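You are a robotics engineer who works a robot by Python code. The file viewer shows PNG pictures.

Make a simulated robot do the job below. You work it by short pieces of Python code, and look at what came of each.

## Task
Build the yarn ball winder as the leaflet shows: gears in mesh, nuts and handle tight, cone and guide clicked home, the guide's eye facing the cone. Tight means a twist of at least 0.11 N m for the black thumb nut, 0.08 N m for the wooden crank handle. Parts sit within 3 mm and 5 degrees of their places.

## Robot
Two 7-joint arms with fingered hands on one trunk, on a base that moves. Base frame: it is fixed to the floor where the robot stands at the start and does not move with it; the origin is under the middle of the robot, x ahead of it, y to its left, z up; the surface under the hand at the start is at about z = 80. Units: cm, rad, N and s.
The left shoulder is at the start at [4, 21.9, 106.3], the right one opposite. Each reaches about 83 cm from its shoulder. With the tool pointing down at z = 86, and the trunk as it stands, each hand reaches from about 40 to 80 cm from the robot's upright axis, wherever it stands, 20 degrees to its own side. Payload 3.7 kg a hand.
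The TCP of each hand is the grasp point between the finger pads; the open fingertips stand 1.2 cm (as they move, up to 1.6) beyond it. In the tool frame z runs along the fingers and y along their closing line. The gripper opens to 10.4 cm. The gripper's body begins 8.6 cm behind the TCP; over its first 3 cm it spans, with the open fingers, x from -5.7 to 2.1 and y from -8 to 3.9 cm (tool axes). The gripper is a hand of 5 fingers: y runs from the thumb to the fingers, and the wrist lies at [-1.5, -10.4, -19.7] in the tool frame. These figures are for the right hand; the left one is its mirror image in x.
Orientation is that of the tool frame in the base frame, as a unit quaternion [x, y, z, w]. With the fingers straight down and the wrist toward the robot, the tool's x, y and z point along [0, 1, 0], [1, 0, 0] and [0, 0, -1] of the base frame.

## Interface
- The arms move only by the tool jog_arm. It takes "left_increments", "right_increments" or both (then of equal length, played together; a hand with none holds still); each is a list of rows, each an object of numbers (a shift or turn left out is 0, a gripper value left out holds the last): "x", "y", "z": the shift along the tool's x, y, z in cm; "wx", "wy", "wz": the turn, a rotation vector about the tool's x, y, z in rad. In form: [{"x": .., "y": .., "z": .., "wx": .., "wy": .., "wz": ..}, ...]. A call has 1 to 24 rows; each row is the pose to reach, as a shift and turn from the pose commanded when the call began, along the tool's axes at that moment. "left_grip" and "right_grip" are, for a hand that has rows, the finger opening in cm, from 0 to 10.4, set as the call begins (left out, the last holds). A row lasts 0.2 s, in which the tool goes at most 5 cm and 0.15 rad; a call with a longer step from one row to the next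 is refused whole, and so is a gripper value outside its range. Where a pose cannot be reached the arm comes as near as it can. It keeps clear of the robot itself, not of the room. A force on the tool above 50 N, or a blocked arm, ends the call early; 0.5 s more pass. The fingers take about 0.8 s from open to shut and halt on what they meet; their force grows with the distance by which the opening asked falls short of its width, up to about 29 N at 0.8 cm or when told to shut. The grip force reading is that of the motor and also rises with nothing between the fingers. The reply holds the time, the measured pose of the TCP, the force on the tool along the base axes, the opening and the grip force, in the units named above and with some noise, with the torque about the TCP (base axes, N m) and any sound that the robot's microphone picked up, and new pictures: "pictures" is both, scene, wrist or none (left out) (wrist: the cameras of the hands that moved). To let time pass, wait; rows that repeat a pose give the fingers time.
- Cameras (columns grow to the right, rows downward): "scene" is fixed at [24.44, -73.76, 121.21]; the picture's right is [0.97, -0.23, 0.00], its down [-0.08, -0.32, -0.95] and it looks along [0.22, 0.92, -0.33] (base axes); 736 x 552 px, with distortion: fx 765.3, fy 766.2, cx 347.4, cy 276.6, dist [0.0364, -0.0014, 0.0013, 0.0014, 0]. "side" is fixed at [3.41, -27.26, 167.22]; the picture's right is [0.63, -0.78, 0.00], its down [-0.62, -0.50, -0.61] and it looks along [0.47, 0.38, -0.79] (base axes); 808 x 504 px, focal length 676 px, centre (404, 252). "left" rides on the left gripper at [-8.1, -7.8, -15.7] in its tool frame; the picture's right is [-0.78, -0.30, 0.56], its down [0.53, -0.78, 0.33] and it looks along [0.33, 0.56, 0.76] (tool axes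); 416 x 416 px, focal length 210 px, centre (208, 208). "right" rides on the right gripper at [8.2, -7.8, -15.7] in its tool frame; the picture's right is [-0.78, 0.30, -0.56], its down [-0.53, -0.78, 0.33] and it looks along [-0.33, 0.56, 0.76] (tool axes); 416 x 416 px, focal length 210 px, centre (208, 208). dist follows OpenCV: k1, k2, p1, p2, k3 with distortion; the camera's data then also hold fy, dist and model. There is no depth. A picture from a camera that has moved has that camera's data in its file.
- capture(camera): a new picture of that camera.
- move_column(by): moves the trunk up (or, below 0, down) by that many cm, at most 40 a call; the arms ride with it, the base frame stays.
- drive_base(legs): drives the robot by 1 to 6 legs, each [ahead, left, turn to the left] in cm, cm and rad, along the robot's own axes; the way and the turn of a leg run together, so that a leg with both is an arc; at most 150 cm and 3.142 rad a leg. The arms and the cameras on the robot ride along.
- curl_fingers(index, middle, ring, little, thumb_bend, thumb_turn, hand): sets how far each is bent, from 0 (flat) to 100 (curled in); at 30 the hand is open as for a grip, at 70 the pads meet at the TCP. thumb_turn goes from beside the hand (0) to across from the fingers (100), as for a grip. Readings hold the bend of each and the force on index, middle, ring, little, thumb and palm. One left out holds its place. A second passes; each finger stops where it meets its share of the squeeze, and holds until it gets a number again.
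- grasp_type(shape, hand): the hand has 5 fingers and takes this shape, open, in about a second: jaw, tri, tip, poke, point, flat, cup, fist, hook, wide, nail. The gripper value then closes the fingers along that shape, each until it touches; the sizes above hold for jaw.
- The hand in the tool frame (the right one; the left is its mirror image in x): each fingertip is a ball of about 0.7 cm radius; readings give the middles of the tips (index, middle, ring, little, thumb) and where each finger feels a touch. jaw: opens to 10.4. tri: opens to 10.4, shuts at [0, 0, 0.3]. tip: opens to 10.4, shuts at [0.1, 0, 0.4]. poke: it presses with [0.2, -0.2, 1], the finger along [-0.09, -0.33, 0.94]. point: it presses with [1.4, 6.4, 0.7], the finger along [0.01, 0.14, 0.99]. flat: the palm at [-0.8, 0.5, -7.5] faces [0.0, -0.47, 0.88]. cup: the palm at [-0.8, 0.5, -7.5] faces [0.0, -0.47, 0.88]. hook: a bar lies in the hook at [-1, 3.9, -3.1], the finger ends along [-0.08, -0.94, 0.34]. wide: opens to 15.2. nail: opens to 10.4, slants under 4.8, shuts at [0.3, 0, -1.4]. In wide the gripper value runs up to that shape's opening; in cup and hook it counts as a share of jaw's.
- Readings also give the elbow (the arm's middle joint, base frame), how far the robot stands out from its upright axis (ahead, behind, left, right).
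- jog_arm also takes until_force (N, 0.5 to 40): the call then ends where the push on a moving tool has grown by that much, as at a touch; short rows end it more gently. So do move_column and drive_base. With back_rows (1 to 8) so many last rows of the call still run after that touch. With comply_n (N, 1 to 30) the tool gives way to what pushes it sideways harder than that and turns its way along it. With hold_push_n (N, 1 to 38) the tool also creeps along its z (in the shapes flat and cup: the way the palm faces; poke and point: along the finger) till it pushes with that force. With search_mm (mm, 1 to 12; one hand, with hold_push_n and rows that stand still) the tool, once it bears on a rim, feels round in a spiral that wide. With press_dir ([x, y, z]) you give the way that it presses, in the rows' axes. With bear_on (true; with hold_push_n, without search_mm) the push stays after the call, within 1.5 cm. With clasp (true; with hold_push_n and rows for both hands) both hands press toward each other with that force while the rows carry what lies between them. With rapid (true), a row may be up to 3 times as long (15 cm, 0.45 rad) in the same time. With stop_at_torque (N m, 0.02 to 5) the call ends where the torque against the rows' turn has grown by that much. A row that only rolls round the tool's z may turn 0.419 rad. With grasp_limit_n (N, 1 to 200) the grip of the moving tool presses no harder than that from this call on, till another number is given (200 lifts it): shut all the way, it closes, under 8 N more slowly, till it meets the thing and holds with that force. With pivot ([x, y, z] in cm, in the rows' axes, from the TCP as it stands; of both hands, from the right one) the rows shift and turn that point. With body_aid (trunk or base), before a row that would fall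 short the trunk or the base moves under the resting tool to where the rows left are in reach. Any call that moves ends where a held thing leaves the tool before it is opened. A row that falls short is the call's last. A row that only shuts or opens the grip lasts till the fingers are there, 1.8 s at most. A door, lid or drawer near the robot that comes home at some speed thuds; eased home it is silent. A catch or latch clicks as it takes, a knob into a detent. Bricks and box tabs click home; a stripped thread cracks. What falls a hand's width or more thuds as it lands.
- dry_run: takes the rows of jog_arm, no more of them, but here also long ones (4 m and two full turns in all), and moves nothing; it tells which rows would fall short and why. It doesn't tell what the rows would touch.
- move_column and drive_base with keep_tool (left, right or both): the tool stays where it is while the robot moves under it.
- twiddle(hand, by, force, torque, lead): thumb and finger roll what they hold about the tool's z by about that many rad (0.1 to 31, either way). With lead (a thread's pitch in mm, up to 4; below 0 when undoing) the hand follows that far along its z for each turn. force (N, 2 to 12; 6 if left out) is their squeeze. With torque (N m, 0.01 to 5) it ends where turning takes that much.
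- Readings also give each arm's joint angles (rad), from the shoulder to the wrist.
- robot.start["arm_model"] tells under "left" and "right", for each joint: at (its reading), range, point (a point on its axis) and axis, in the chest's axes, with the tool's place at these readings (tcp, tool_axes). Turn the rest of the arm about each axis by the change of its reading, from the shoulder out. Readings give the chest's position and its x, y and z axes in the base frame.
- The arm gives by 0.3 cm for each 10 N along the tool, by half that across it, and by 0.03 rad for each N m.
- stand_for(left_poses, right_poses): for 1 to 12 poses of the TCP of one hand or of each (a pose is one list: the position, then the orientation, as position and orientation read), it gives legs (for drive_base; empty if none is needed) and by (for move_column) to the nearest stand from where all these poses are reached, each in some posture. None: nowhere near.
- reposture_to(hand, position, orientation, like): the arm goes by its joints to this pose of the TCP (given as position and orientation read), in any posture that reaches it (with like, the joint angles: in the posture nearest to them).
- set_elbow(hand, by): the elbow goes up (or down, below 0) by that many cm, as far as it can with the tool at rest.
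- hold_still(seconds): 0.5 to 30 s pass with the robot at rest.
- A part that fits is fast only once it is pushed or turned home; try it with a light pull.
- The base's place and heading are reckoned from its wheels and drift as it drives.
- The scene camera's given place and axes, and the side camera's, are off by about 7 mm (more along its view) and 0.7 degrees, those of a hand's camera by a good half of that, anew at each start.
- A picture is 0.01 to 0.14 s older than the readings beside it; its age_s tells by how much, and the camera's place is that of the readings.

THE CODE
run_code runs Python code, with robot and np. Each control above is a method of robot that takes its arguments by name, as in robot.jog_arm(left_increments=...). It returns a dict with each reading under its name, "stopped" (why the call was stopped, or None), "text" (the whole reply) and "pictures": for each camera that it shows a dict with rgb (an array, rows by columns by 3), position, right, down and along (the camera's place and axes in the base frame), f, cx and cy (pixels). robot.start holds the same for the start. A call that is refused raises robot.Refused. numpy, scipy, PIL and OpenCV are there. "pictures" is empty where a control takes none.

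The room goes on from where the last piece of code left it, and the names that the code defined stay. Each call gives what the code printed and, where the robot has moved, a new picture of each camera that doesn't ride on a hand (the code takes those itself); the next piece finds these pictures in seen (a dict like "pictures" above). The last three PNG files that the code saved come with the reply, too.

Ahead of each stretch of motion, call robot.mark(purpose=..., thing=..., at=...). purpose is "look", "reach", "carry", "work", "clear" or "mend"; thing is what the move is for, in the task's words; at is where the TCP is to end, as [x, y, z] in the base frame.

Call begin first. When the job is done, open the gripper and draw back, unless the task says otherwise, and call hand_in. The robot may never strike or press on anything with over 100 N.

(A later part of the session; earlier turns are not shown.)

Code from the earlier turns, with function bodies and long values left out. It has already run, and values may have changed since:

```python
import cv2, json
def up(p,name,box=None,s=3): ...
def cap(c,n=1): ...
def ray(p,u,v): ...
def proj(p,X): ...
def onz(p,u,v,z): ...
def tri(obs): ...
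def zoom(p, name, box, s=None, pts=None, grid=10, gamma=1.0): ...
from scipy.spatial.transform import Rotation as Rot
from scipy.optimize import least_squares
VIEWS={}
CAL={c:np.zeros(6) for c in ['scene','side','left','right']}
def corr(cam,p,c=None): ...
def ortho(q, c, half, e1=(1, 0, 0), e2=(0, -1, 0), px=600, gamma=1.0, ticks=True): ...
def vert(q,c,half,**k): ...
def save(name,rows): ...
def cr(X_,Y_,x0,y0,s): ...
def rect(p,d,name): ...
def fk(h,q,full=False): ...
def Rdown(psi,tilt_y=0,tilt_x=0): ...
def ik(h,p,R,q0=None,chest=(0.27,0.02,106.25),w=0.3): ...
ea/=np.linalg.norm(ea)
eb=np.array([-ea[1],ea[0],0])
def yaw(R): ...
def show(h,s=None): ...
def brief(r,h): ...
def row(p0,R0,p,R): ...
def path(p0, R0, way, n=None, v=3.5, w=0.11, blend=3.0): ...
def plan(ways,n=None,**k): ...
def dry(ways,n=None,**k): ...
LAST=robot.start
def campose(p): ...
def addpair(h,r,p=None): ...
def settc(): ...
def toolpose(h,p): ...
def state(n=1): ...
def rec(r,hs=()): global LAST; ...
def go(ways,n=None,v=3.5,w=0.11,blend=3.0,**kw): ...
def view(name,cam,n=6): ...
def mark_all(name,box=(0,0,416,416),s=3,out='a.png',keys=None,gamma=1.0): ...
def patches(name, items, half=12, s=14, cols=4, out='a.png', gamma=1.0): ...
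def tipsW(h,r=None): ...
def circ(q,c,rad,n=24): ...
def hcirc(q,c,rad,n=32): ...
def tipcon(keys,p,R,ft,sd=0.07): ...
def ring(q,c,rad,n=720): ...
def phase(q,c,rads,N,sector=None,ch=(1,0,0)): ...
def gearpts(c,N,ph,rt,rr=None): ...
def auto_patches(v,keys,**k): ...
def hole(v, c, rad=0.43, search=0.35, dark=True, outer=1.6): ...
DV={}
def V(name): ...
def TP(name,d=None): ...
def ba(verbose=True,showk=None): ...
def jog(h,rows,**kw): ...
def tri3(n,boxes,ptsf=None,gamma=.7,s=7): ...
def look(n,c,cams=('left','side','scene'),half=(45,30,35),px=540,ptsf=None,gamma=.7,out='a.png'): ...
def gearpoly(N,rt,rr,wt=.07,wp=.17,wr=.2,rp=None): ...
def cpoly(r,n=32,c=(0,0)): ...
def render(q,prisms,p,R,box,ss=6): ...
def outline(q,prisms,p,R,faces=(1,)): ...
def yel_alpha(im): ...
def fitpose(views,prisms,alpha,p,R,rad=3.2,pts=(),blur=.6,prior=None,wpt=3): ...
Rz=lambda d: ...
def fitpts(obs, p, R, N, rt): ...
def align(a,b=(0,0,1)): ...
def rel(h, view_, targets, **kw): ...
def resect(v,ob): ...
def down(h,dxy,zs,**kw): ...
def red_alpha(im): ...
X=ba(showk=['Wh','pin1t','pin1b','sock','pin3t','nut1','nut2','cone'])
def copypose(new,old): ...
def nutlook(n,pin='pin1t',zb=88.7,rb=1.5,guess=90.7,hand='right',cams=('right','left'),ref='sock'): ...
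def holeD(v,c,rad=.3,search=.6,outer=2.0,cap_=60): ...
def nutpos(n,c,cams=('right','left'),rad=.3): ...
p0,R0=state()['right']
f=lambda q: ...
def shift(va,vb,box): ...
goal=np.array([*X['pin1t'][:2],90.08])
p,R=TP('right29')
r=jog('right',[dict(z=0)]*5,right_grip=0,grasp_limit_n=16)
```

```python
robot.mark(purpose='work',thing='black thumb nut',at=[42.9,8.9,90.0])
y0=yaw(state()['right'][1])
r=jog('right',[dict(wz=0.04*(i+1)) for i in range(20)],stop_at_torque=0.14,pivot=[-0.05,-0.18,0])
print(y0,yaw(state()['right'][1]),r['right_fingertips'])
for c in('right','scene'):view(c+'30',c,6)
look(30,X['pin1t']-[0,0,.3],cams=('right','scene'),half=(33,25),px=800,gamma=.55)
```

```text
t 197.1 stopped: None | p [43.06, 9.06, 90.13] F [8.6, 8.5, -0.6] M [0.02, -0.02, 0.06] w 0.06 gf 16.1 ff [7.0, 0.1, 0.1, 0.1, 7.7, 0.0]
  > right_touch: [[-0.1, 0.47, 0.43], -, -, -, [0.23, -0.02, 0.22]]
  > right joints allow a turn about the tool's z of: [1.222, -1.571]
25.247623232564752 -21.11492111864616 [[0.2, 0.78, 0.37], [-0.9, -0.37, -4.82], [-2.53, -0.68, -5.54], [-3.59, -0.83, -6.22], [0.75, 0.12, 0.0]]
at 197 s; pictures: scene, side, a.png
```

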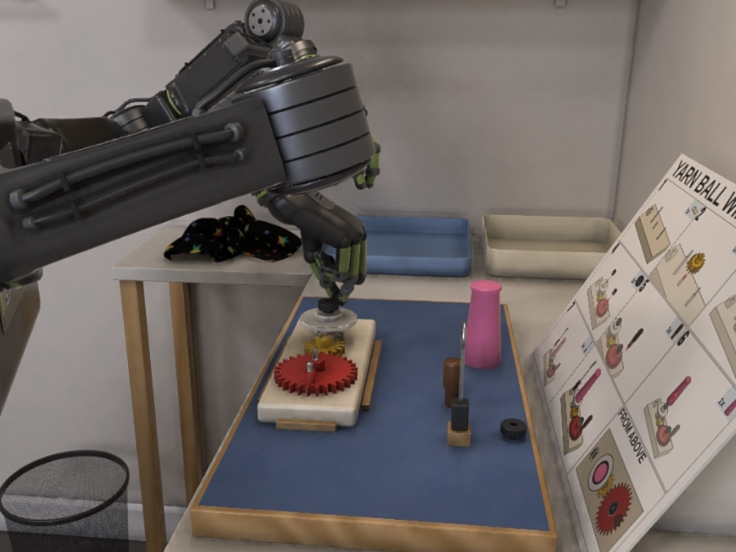

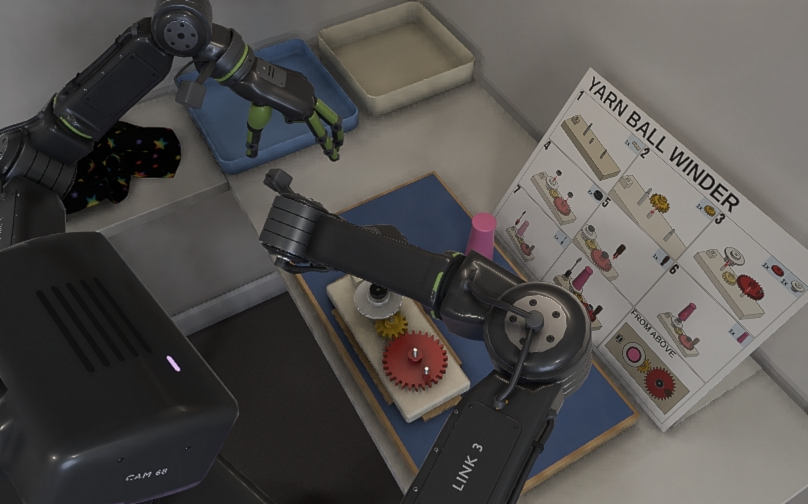

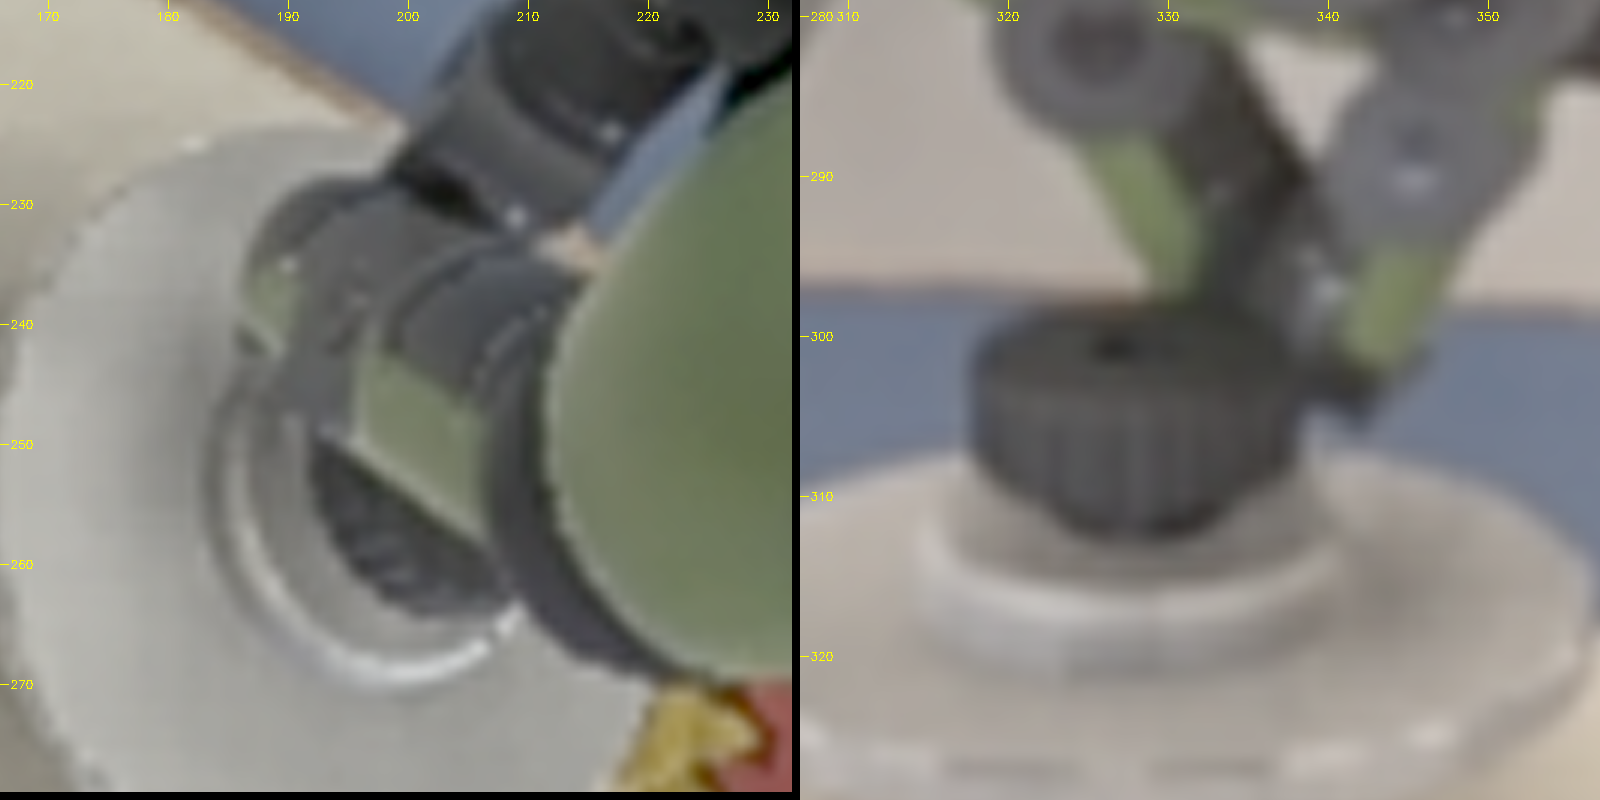

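```python
p0,R0=state()['right']
robot.mark(purpose='mend',thing='black thumb nut',at=[42.6,8.5,92.6])
r=go({'right':[(p0+[0.5,0.5,0.5],R0),(p0+[0.4,0.4,2.2],Rdown(-15)),([42.5,8.4,93.2],Rdown(25))]},n=8,blend=1)
r=rec(robot.grasp_type(shape='tri',hand='right'),['right'])
for c in('left','right','side','scene'):view(c+'31',c,8)
ks=['pin1t','pin2t','pin3t','sock','nut2','cone','mNR','mNL','mFR','mFL']
patches('a',auto_patches('scene31',['pin1t','pin3t','pin2t','nut2','cone','mNR','mNL','mFR'])+auto_patches('side31',['pin3t','sock','nut2','cone','mNR','mFR','mFL','pin1t']),half=14,s=12,gamma=.7)
patches('a',auto_patches('left31',['pin1t','sock','cone','mNR','mFR','mFL','pin3t','nut2'])+auto_patches('right31',['pin1t','pin3t','sock','mFR','mFL']),half=14,s=12,gamma=.7,out='b.png')
```

```text
t 198.1 stopped: stopped in row 3 (right hand): the held thing left the tool; the commanded pose is now the measured one | p [43.27, 9.37, 91.19] F [-0.3, -0.4, -0.3] M [0.02, 0.05, -0.01] w 0.13 gf 15.5 ff [0.1, 0.0, 0.0, 0.1, 0.0, 0.0]
  > right joints allow a turn about the tool's z of: [1.047, -1.571]
  > stopped in row 3 (right hand): the held thing left the tool; the commanded pose is now the measured one
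t 199.0 stopped: None | p [43.2, 9.23, 91.25] F [0.0, -0.2, 0.4] M [-0.03, -0.03, 0.03] w 9.45 gf 0.0 ff [0.1, 0.0, 0.0, 0.0, 0.0, 0.0]
at 199 s; pictures: scene, side, a.png, b.png
```

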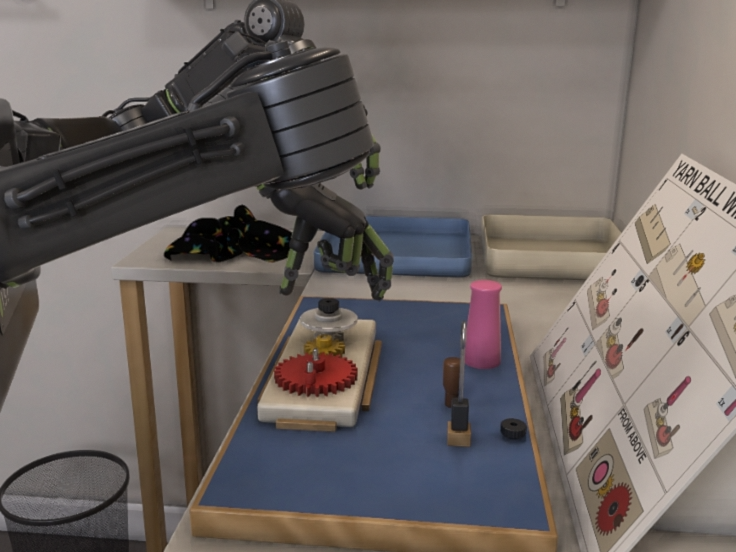

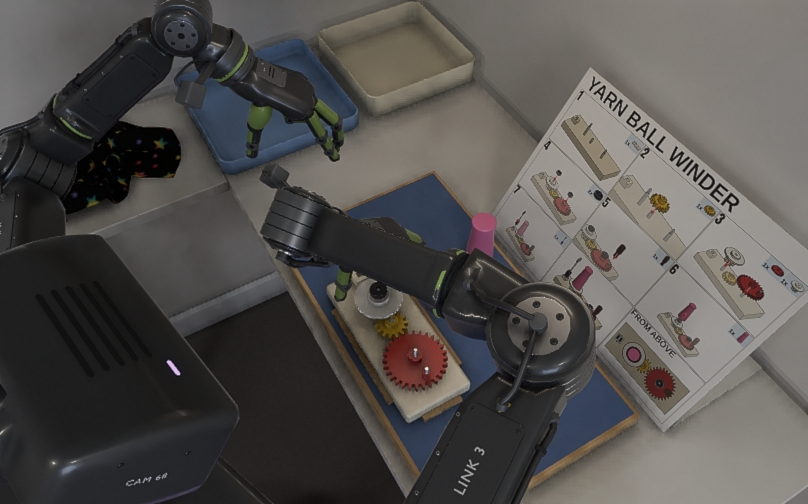

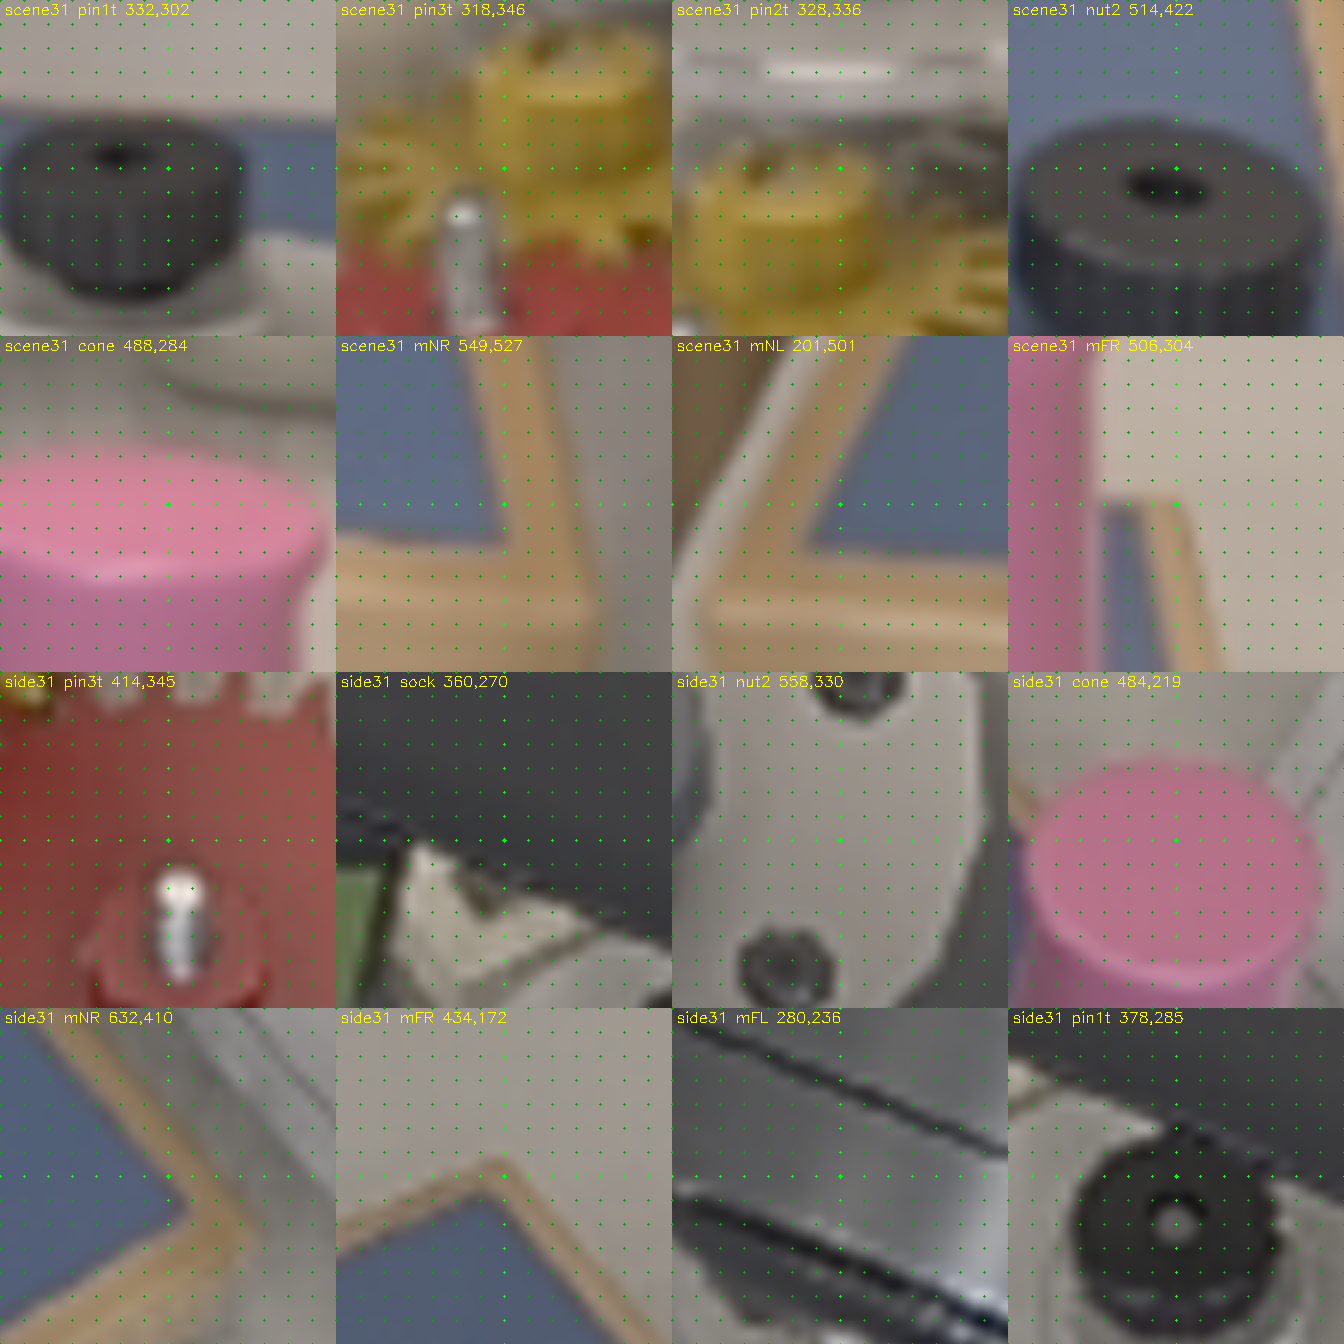

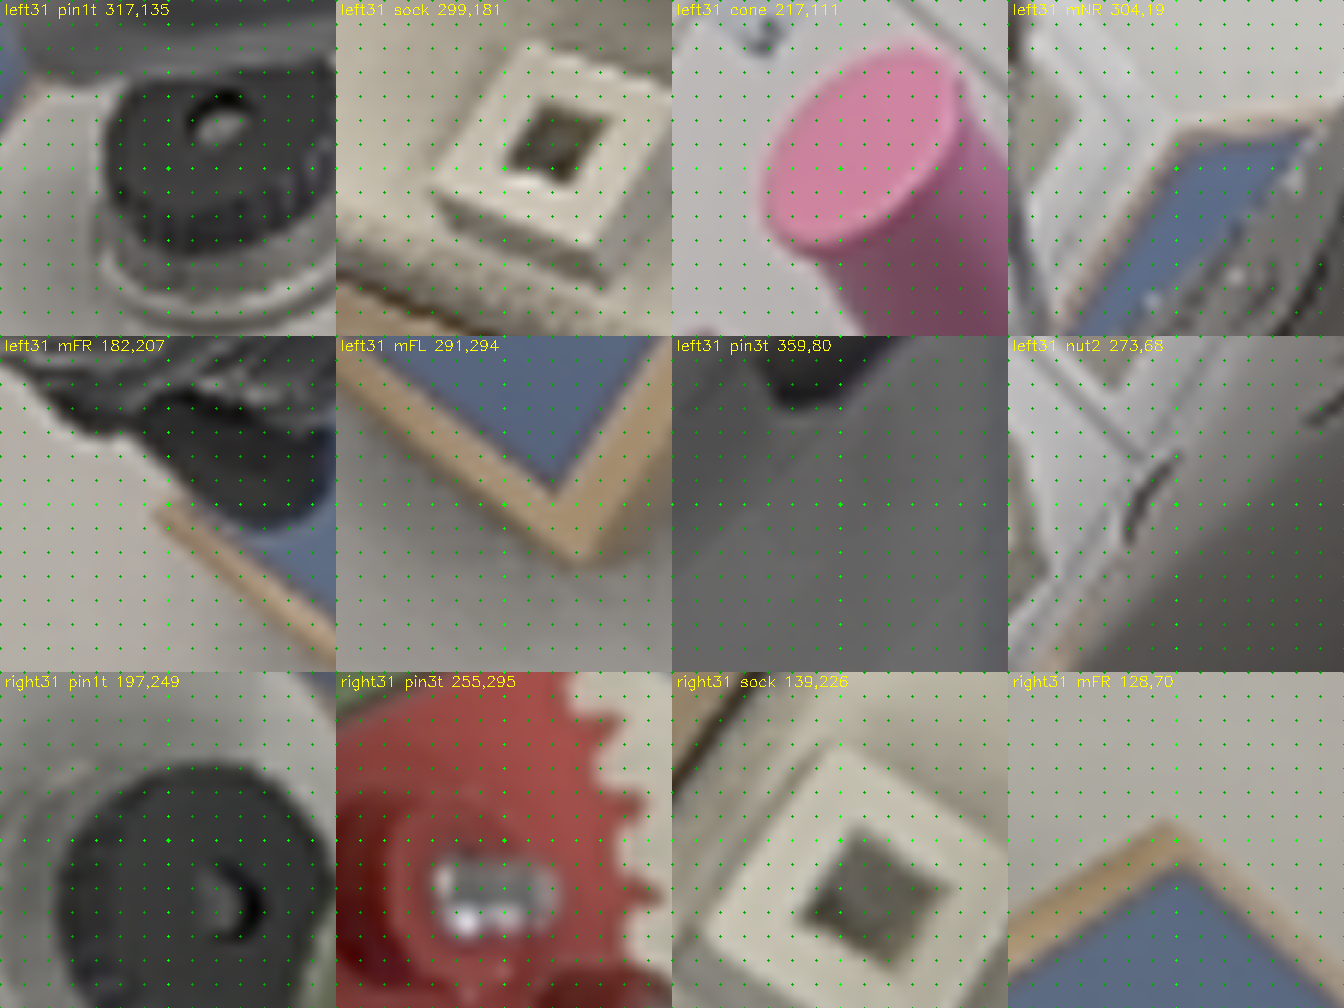

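```python
X['n1']=np.array([*X['pin1t'][:2],90.0])
hd=tri([(V('scene0'),453.5,360),(V('side0'),504.5,304),(V('right0'),80.8,210.7),(V('left1'),299,117)]);X['handle']=hd[0];print(hd)
gd=tri([(V('scene0'),461.5,398.3),(V('side0'),537.5,343),(V('right0'),110.8,239.3),(V('left1'),361,62)]);X['gblk']=gd[0];print(gd)
X['eye']=tri([(V('scene0'),464.5,333),(V('side0'),547,317.3),(V('left10'),198,79.3),(V('right13'),249.7,139.7)])[0];print(X['eye'])
BASEK=['pin1t','pin1b','pin2t','pin3t','pin3b','sock','n1'];TRAYK=['mNR','mNL','mFR','mFL','nut2','cone','handle','gblk','eye']
def relocate(obs,tray=True):
    hv=[v for v in obs if VIEWS[v][0] in('left','right')];c0=np.array([42,5,0.])
    def mv(x,k):
        t=x[:3] if k in BASEK else x[3:6]
        return c0+Rz(t[2])@(X[k]-c0)+[t[0],t[1],0]
    def res(x):
        r=list((x[:3]-x[3:6])/[.15,.15,.7])+list(x[3:6]/([2,2,5] if tray else [.01,.01,.02]))
        for i,v in enumerate(hv): r+=list(x[6+6*i:12+6*i]/np.array([.1,.1,.1,.003,.003,.003]))
        for v,o in obs.items():
            cam,p=VIEWS[v];q=corr(cam,p,CAL[cam]+(x[6+6*hv.index(v):12+6*hv.index(v)] if v in hv else 0))
            for k,uv in o.items(): r+=list((proj(q,mv(x,k))-uv)/.4)
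        return np.array(r)
    s=least_squares(res,np.zeros(6+6*len(hv)),loss='soft_l1',f_scale=2);x=s.x
    print('base',x[:3],'tray',x[3:6],'res',np.round(s.fun[6+6*len(hv):]*.4,1))
    new={k:mv(x,k) for k in BASEK+TRAYK if k in X};X.update(new)
    for i,v in enumerate(hv): DV[v]=x[6+6*i:12+6*i];print(v,'true-read',TP(v)[0]-toolpose(*VIEWS[v])[0])
relocate({'scene31':dict(n1=(328.2,301),pin3t=(314.6,348.9),pin2t=(323.5,337),nut2=(513.3,423.8),cone=(485.8,284.9),mNR=(549.5,530.5),mNL=(197.9,505),mFR=(502.8,304.1)),
'side31':dict(pin3t=(415,348.75),cone=(483.9,221.3),mNR=(633.8,412.9),mFR=(432.6,173.3),n1=(378.1,288.25)),
'left31':dict(pin1t=(321.5,131.7),sock=(303.25,178.9),cone=(218.8,109.2),mNR=(304.5,17.3),mFL=(295.1,293.4)),
'right31':dict(n1=(202,254.4),pin3t=(257.8,299.4),sock=(141.75,230.9),mFR=(128.3,72.3))})
print({k:X[k] for k in BASEK+TRAYK})
```

```text
(array([52.35, -6.13, 87.72]), [0.07, 0.06, 0.02, 0.02])
(array([ 50.47, -12.89,  86.93]), [0.02, 0.02, 0.16, 0.14])
[ 50.42 -13.02  93.73]
base [-0.52 -0.46  0.31] tray [-0.39 -0.4   0.39] res [ 0.3  0.1  0.1 -0.3  0.9  1.1 -0.1 -0.  -0.3  0.4 -0.6 -0.9  0.4  0.3  0.2  0.4 -0.4  0.7 -0.2  0.5  0.3 -0.6  0.2  0.5 -0.3 -0.2 -0.   0.4  0.1 -0.2 -0.2
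 -0.1  0.2  0.1  0.1 -0.3 -0.  -0.3  0.1  0.1 -0.1  0.6  0.1 -0.2]
left31 true-read [ 0.01 -0.07 -0.07]
right31 true-read [-0.08 -0.01  0.04]
{'pin1t': array([42.25,  8.34, 89.69]), 'pin1b': array([42.25,  8.33, 85.08]), 'pin2t': array([40.95,  4.93, 86.84]), 'pin3t': array([38.62, -0.98, 88.34]), 'pin3b': array([38.62, -1.  , 85.03]), 'sock': array([44.28, 13.7 , 86.34]), 'n1': array([42.25,  8.34, 90.  ]), 'mNR': array([ 51.97, -27.78,  82.72]), 'mNL': array([ 25.09, -17.52,  82.72]), 'mFR': array([70.06, 19.56, 82.72]), 'mFL': array([43.26, 29.85, 82.71]), 'nut2': array([ 55.53, -13.86,  84.03]), 'cone': array([59.55,  2.82, 92.23]), 'handle': array([52.04, -6.46, 87.72]), 'gblk': array([ 50.21, -13.23,  86.93]), 'eye': array([ 50.15, -13.36,  93.73])}
at 199 s; pictures: none, as the robot has not moved
```

```python
p,R=TP('right31');Rg=Rdown(25);goal=np.array([*X['n1'][:2],90.15])-Rg@[-0.45,0,0]
robot.mark(purpose='mend',thing='black thumb nut',at=goal.round(1).tolist())
r=rel('right','right31',path(p,R,[(goal+[0,0,1.8],Rdown(15)),(goal+[0,0,1.2],Rg),(goal,Rg)],n=9,blend=.6),right_grip=4.4,grasp_limit_n=16)
print(r['right_fingertips'],r['right_bend'])
for c in('right','scene','left'):view(c+'32',c,6)
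resect('right32',{'sock':hole('right32',X['sock'],.5)});p,R=TP('right32');print(R.T@(X['n1']-p))
f=lambda q:hcirc(q,X['n1'],1.17,30)
look(32,X['n1']-[0,0,.5],cams=('right','scene'),half=(40,33),px=800,gamma=.55,ptsf=f)
```

```text
t 201.3 stopped: None | p [42.27, 8.72, 90.12] F [0.4, 0.8, 0.5] M [0.0, -0.01, -0.05] w 4.3 gf 0.1 ff [0.0, 0.1, 0.0, 0.1, 0.0, 0.1]
  > right joints allow a turn about the tool's z of: [2.094, -0.873]
[[0.86, 2.84, 0.39], [-0.92, 2.9, 0.35], [-2.49, -0.7, -5.52], [-3.64, -0.8, -6.24], [0.0, -3.07, 0.34]] [53.0, 53.0, 95.0, 96.0, 54.0, 100.0]
right32 true-read [0.05 0.05 0.03] res [ 0.  -0.1] tool [42.12  8.71 90.03]
[-0.38 -0.04  0.03]
at 201 s; pictures: scene, side, a.png
```

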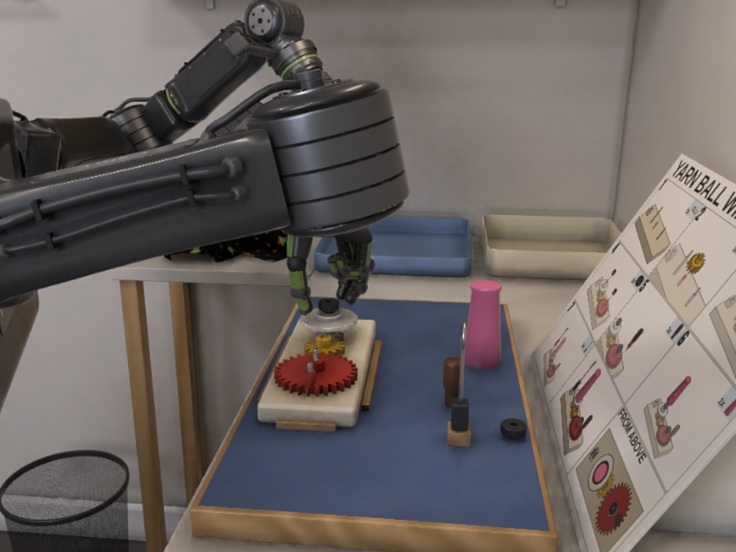

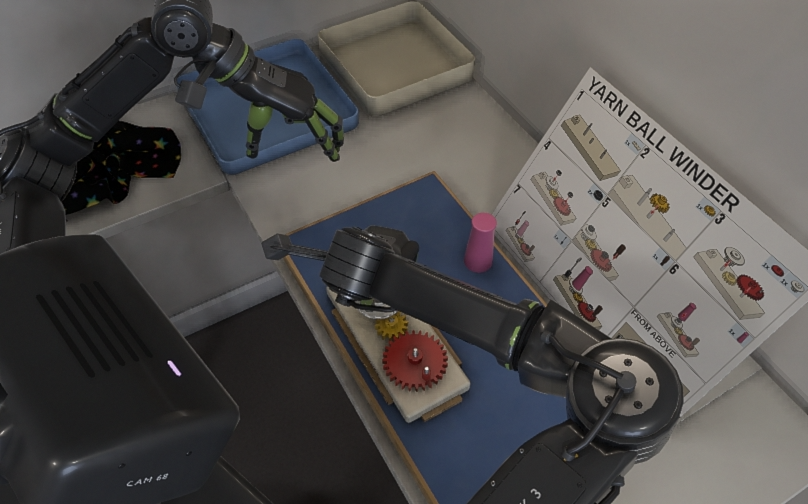

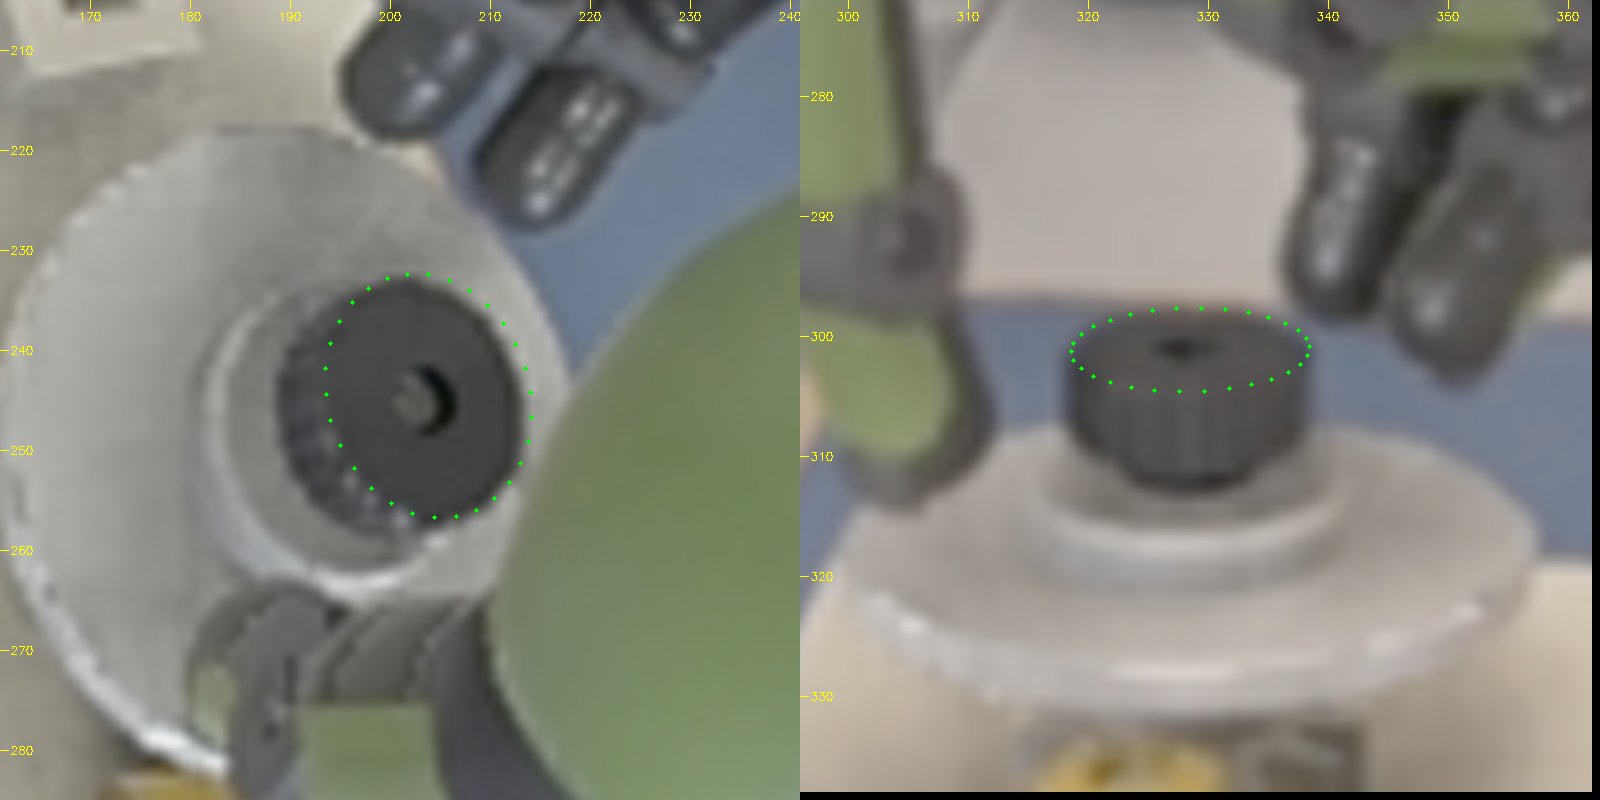

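```python
r=rec(robot.curl_fingers(hand='right',middle=72,thumb_bend=72),['right']);print(r['right_fingertips'],r['right_bend'])
def torque(h,c,n=3):
    M=[];F=[]
    for i in range(n):
        r=rec(robot.hold_still(seconds=0.5));M.append(r[h+'_moment']);F.append(r.get(h+'_mean force',r[h+'_contact_force']))
    F_=np.mean(F,0);R=Rot.from_quat(r[h+'_orientation']).as_matrix();d=R@np.array(c)/100
    T=np.mean(M,0)[2]-np.cross(d,F_)[2]
    print('Mz',[m[2] for m in M],'F tool',R.T@F_,'T %.3f'%T,'ff',r[h+'_finger forces'],'tips',r[h+'_fingertips'],r.get(h+'_touch'));return T
T_=torque('right',[-.35,-.08,0],2);print(LAST['text'][-900:])
for c in('right','scene'):view(c+'33',c,6)
look(33,X['n1']-[0,0,.5],cams=('right','scene'),half=(40,33),px=800,gamma=.55,ptsf=f)
```

```text
t 202.5 stopped: None | p [42.03, 8.61, 90.25] F [-6.1, -1.4, 2.0] M [-0.02, 0.01, 0.02] w 2.68 gf 8.0 ff [0.0, 4.8, 0.0, 0.1, 11.2, 0.0]
  > right_touch: [-, [-0.9, 1.5, 0.44], -, -, [-0.09, -0.73, 0.36]]
[[0.86, 2.84, 0.39], [-1.22, 1.95, 0.54], [-2.49, -0.7, -5.52], [-3.64, -0.8, -6.24], [0.18, -1.23, 0.37]] [53.0, 59.0, 95.0, 96.0, 69.0, 100.0]
Mz [-0.01, -0.01] F tool [ 1.25 -7.08 -1.82] T 0.016 ff [0.0, 5.9, 0.0, 0.0, 13.2, 0.1] tips [[0.86, 2.84, 0.39], [-1.19, 2.07, 0.55], [-2.49, -0.7, -5.52], [-3.64, -0.8, -6.24], [-0.06, -1.26, 0.38]] [None, [-1.03, 1.6, 0.55], None, None, [-0.16, -0.75, 0.37]]
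position: [41.99, 8.65, 90.27]
right_orientation: [0.537, 0.843, -0.001, 0.0]
right_contact_force: [-6.9, -1.8, 2.1]
right_mean force: [-7.05, -1.56, 1.85]
right_moment: [-0.01, 0.03, -0.01]
right_grip_width: 2.68
right_gripper_force: 9.6
right_shape: fingers
right_bend: [53.0, 59.0, 95.0, 96.0, 71.0, 100.0]
right_finger forces: [0.0, 5.9, 0.0, 0.0, 13.2, 0.1]
right_fingertips: [[0.86, 2.84, 0.39], [-1.19, 2.07, 0.55], [-2.49, -0.7, -5.52], [-3.64, -0.8, -6.24], [-0.06, -1.26, 0.38]]
right_touch: [-, [-1.03, 1.6, 0.55], -, -, [-0.16, -0.75, 0.37]]
right_joint angles: [1.798, 0.204, -1.663, 1.922, -2.016, 1.29, -1.751]
right_elbow: [34.76, -26.22, 113.01]
trunk travel left (down, up): [-29.9, 17.3]
robot x, y, heading: [0.05, 0.13, -0.006]
stands out: [53.1, 40.0, 56.4, 31.9]
chest position: [0.09, 0.09, 106.18]
chest axes: [[1.0, 0.0, -0.0003], [0.0, 1.0, -0.0013], [0.0003, 0.0013, 1.0]]
at 203 s; pictures: scene, side, a.png
```

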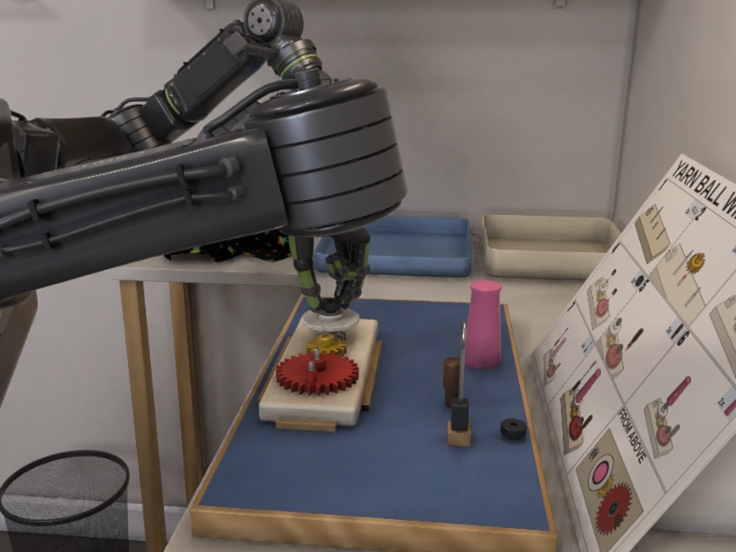

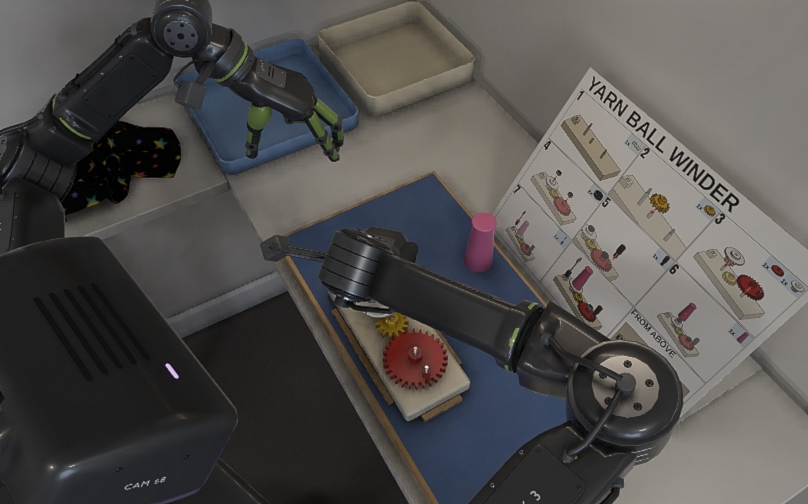

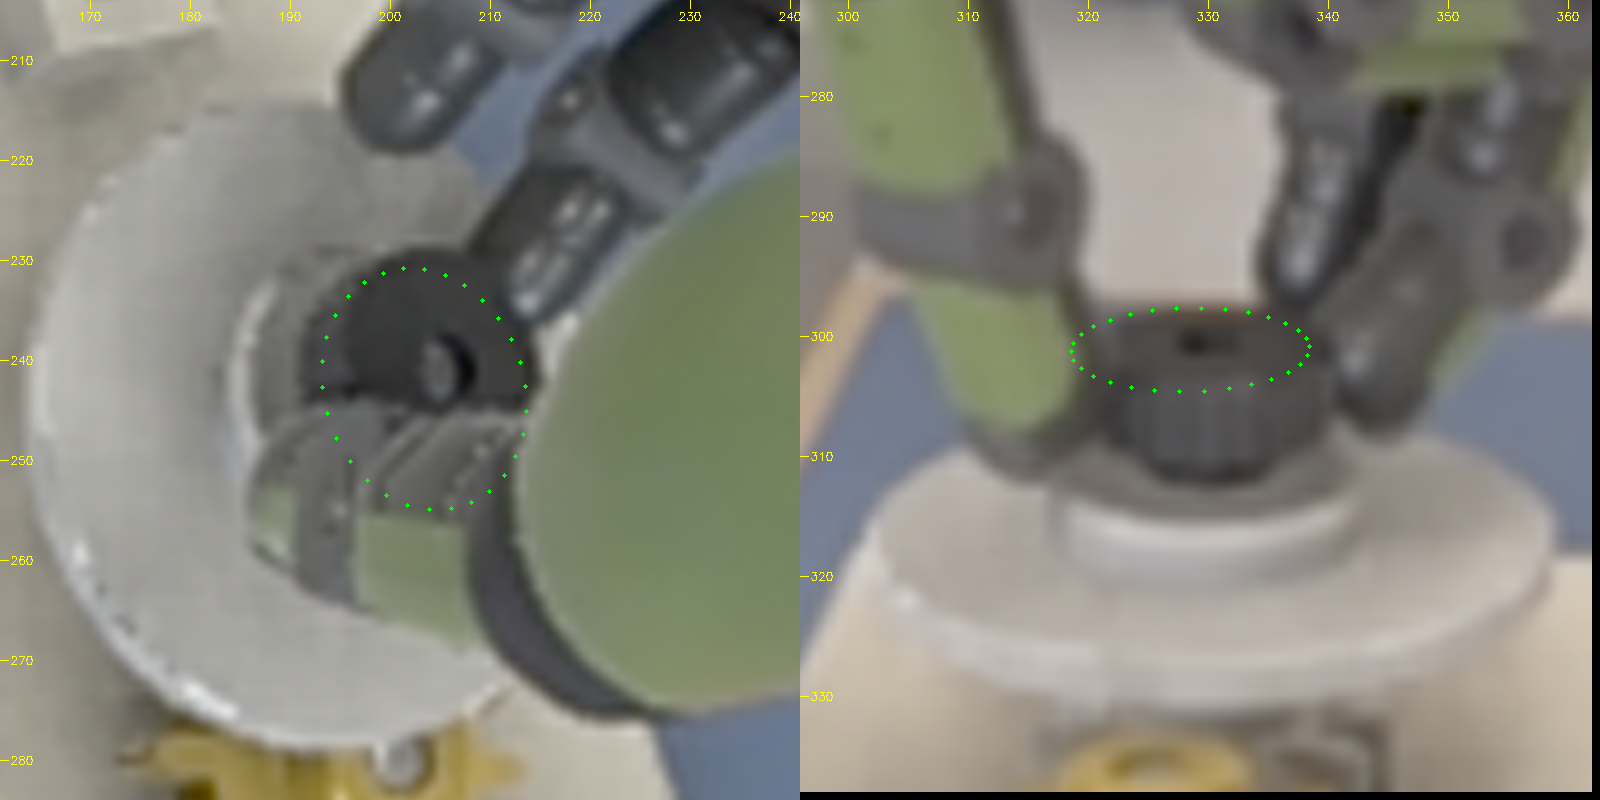

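```python
r=jog('right',[dict(y=-0.08,wz=0.03),dict(y=-0.16,wz=0.07),dict(y=-0.2,wz=0.11),dict(y=-0.2,wz=0.15)],pivot=[-0.4,0.4,0],stop_at_torque=0.13)
T_=torque('right',[-.4,.5,0],3);print(LAST['right_bend'])
```

```text
t 204.5 stopped: None | p [41.8, 8.66, 90.16] F [-5.2, -0.7, 2.5] M [-0.01, -0.03, 0.03] w 2.64 gf 9.9 ff [0.1, 7.3, 0.1, 0.0, 11.8, 0.0]
  > right_touch: [-, [-1.09, 1.7, 0.57], -, -, [-0.33, -0.57, 0.43]]
  > right joints allow a turn about the tool's z of: [1.92, -0.873]
Mz [-0.01, 0.04, 0.05] F tool [ 1.43 -4.53 -2.16] T 0.038 ff [0.0, 7.2, 0.1, 0.0, 11.7, 0.0] tips [[0.86, 2.84, 0.39], [-1.12, 2.15, 0.58], [-2.49, -0.7, -5.52], [-3.64, -0.8, -6.24], [-0.23, -1.13, 0.39]] [None, [-1.06, 1.61, 0.63], None, None, [-0.34, -0.6, 0.41]]
[53.0, 57.0, 95.0, 96.0, 72.0, 100.0]
at 206 s; pictures: scene, side
```

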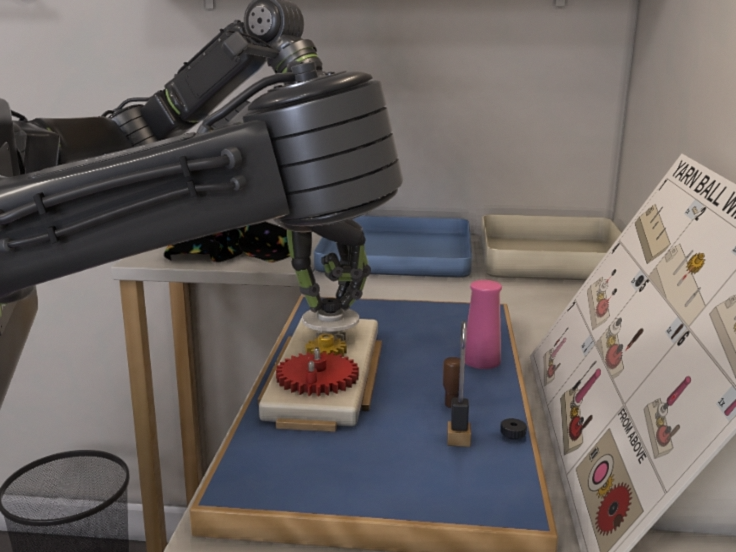

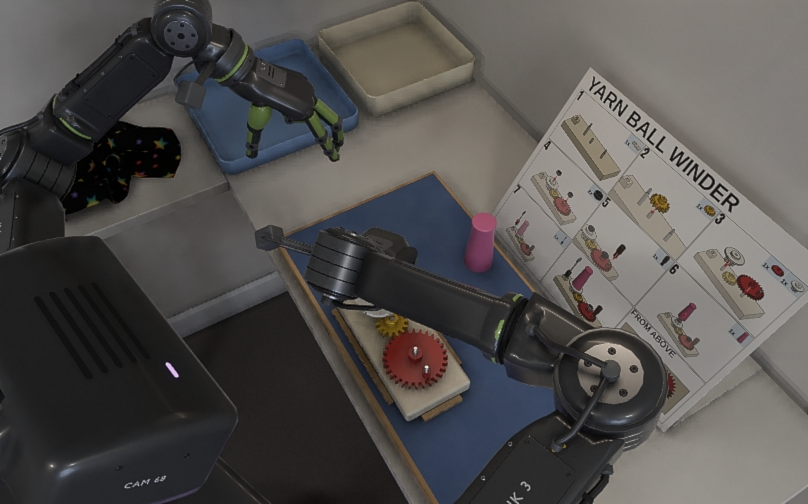

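```python
def handcaps(h,w=2.4,shape='tip'):
    o=w/2+.6;k=(o-1.8)
    C=[]
    def ch(pts,rs):
        for a,b,r_ in zip(pts[:-1],pts[1:],rs): C.append((np.array(a,float),np.array(b,float),r_))
    xi=0 if shape=='tip' else .9
    ch([(1.2,3,-8.3),(.6+xi*.5,3.9+k*.45,-3.7),(.3+xi*.8,2.9+k*.8,-1.2),(xi,o,.4)],(.95,.9,.8))
    ch([(.3,-4,-10.5),(0,-4.3-k*.25,-5.6),(0,-3.2-k*.65,-1.8),(0,-o,.3)],(1.8,1.1,.9))
    if shape=='tip': ch([(-.9,3,-8.5),(-.9,3.3,-3.9),(-.9,.4,-3.1),(-.85,-.35,-4.9)],(.95,.9,.8))
    else: ch([(-.9,3,-8.5),(-.9,3.9+k*.45,-3.7),(-.9,2.9+k*.8,-1.2),(-.9,o,.4)],(.95,.9,.8))
    ch([(-2.9,2.8,-8.6),(-2.8,3,-4.2),(-2.6,.3,-3.8),(-2.5,-.7,-5.6)],(.95,.9,.8))
    ch([(-4.8,2.3,-9),(-4.6,2.5,-4.6),(-4,.2,-4.4),(-3.6,-.8,-6.3)],(.95,.9,.8))
    ch([(.3,2,-9.3),(-.3,-5,-14)],(1.9,));ch([(-3.9,2,-9.6),(-2.8,-5,-14)],(1.9,));ch([(-1.8,2,-9.5),(-1.5,-5,-14)],(2.0,))
    ch([(-1.5,-5.8,-13.8),(-1.5,-8,-16.6),(-1.5,-10.4,-19.7),(-1.5,-10.41,-19.71)],(3.1,3.4,5))
    ch([(8.7,-8.5,-16.7),(8.71,-8.5,-16.7),(2,-10,-19)],(2.4,.8))
    if h=='left': C=[(a*[-1,1,1],b*[-1,1,1],r_) for a,b,r_ in C]
    return C
def spheres(C,p,R,n=7):
    return np.array([[*(p+R@(a+(b-a)*t)),r_] for a,b,r_ in C for t in np.linspace(0,1,n)])
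p,R=TP('right20');Sp=spheres(handcaps('right',3.7),p,R,4);q=V('scene20')
a=zoom(q,None,(360,150,590,410),3,pts=np.vstack([circ(q,s_[:3],s_[3],16) for s_ in Sp]))
p,R=TP('left1');Sp=spheres(handcaps('left',3.4,'tri'),p,R,4);q=V('side1')
b=zoom(q,None,(300,120,475,276),5,pts=np.vstack([circ(q,s_[:3],s_[3],16) for s_ in Sp]))
save('a.png',[[a,b]])
OBST={}
def cyl(c,r_,z0,z1): return (np.array(c[:2],float),r_,z0,z1)
def obst():
    o=dict(disc=cyl(X['pin1t'],3.45,87.5,88.12),boss=cyl(X['pin1t'],1.55,88,88.7),red=cyl(X['pin3t'],4.5,85,86.2),redhub=cyl(X['pin3t'],1,85,87.4),pin3=cyl(X['pin3t'],.35,85,88.4),yellow=cyl(X['pin2t'],2.4,85,86.1),yhub=cyl(X['pin2t'],.9,85,87),sock=cyl(X['sock'],1.7,85,86.35),
      cone=cyl(X['cone'],2.15,82.7,92.3),handle=cyl(X['handle'],1,82.7,88),gblk=cyl(X['gblk'],1.3,82.7,87),wire=cyl(X['eye'],.25,87,93),ring1=cyl(X['eye']+eb*1.1,.25,93,94.5),ring2=cyl(X['eye']-eb*1.1,.25,93,94.5),ring3=cyl(X['eye'],.7,92.5,95),nut2=cyl(X['nut2'],1.2,82.7,84.03),stud=cyl(X['pin3t']-3.05*eb,.6,85,88.2),n1=cyl(X['pin1t'],1.2,88.7,90))
    o.update(OBST);return {k:v for k,v in o.items() if v is not None}
def clear(h,p,R,w=2.4,shape='tip',skip=(),lim=2.5,extra=None):
    Sp=spheres(handcaps(h,w,shape),np.array(p,float),R)
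    if extra is not None: Sp=np.vstack([Sp,extra])
    out={}
    for k,(c,r_,z0,z1) in obst().items():
        if k in skip: continue
        dr=np.maximum(0,np.linalg.norm(Sp[:,:2]-c,axis=1)-r_);dz=np.maximum(0,np.maximum(Sp[:,2]-z1,z0-Sp[:,2]));out[k]=float((np.hypot(dr,dz)-Sp[:,3]).min())
    nl=np.array([*(-ea[:2]*np.cos(.52)),np.sin(.52)]);out['leaflet']=float(((Sp[:,:3]-np.array([68.47,6.37,81.36]))@nl-Sp[:,3]).min());out['mat']=float((Sp[:,2]-Sp[:,3]).min()-82.72)
    return {k:round(v,1) for k,v in out.items() if v<lim}
def armchk(h,p,R,q0=None,**k):
    q,e,mg,el=ik(h,p,R,LAST[h+'_joint angles'] if q0 is None else q0,chest=LAST['chest position']);wr=np.array(p)+R@[-1.5 if h=='right' else 1.5,-10.4,-19.7]
    ex=np.array([[*(el+(wr-el)*t),5.5-t] for t in np.linspace(0,1,8)])
    return 'err %.2f mg %.2f j%d'%(e,mg.min(),mg.argmin()),el.round(0),clear(h,p,R,extra=ex,**k)
for psi in(35,20,0,-20):
    for tau in(45,55):
        R=Rdown(psi,tau);print(psi,tau,*armchk('right',X['n1']-[0,0,.5]-R@[0,0,.35],R,skip=('n1',)))
```

```text
35 45 err 0.00 mg 0.69 j3 [ 31. -37.  99.] {'disc': 0.5, 'boss': -0.0, 'yhub': 2.0}
35 55 err 0.00 mg 0.56 j6 [ 29. -37.  94.] {'disc': 0.5, 'boss': -0.0, 'yhub': 2.0}
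20 45 err 0.00 mg 0.50 j3 [ 30. -38. 100.] {'disc': 0.5, 'boss': -0.0, 'yhub': 2.3}
20 55 err 0.00 mg 0.52 j3 [ 29. -39.  97.] {'disc': 0.5, 'boss': -0.0, 'yhub': 2.2}
0 45 err 0.01 mg 0.33 j4 [ 31. -36.  99.] {'disc': 0.5, 'boss': -0.0}
0 55 err 0.01 mg 0.22 j4 [ 27. -36.  90.] {'disc': 0.5, 'boss': -0.0, 'red': 1.9, 'yellow': 2.0, 'yhub': 2.1, 'mat': 1.5}
-20 45 err 0.01 mg 0.28 j4 [ 34. -30. 110.] {'disc': 0.5, 'boss': -0.0}
-20 55 err 0.01 mg 0.01 j4 [ 34. -32. 105.] {'disc': 0.5, 'boss': -0.0, 'red': 1.4, 'redhub': 2.1, 'pin3': 2.0, 'yellow': 1.9, 'yhub': 1.7}
at 206 s; pictures: a.png
```

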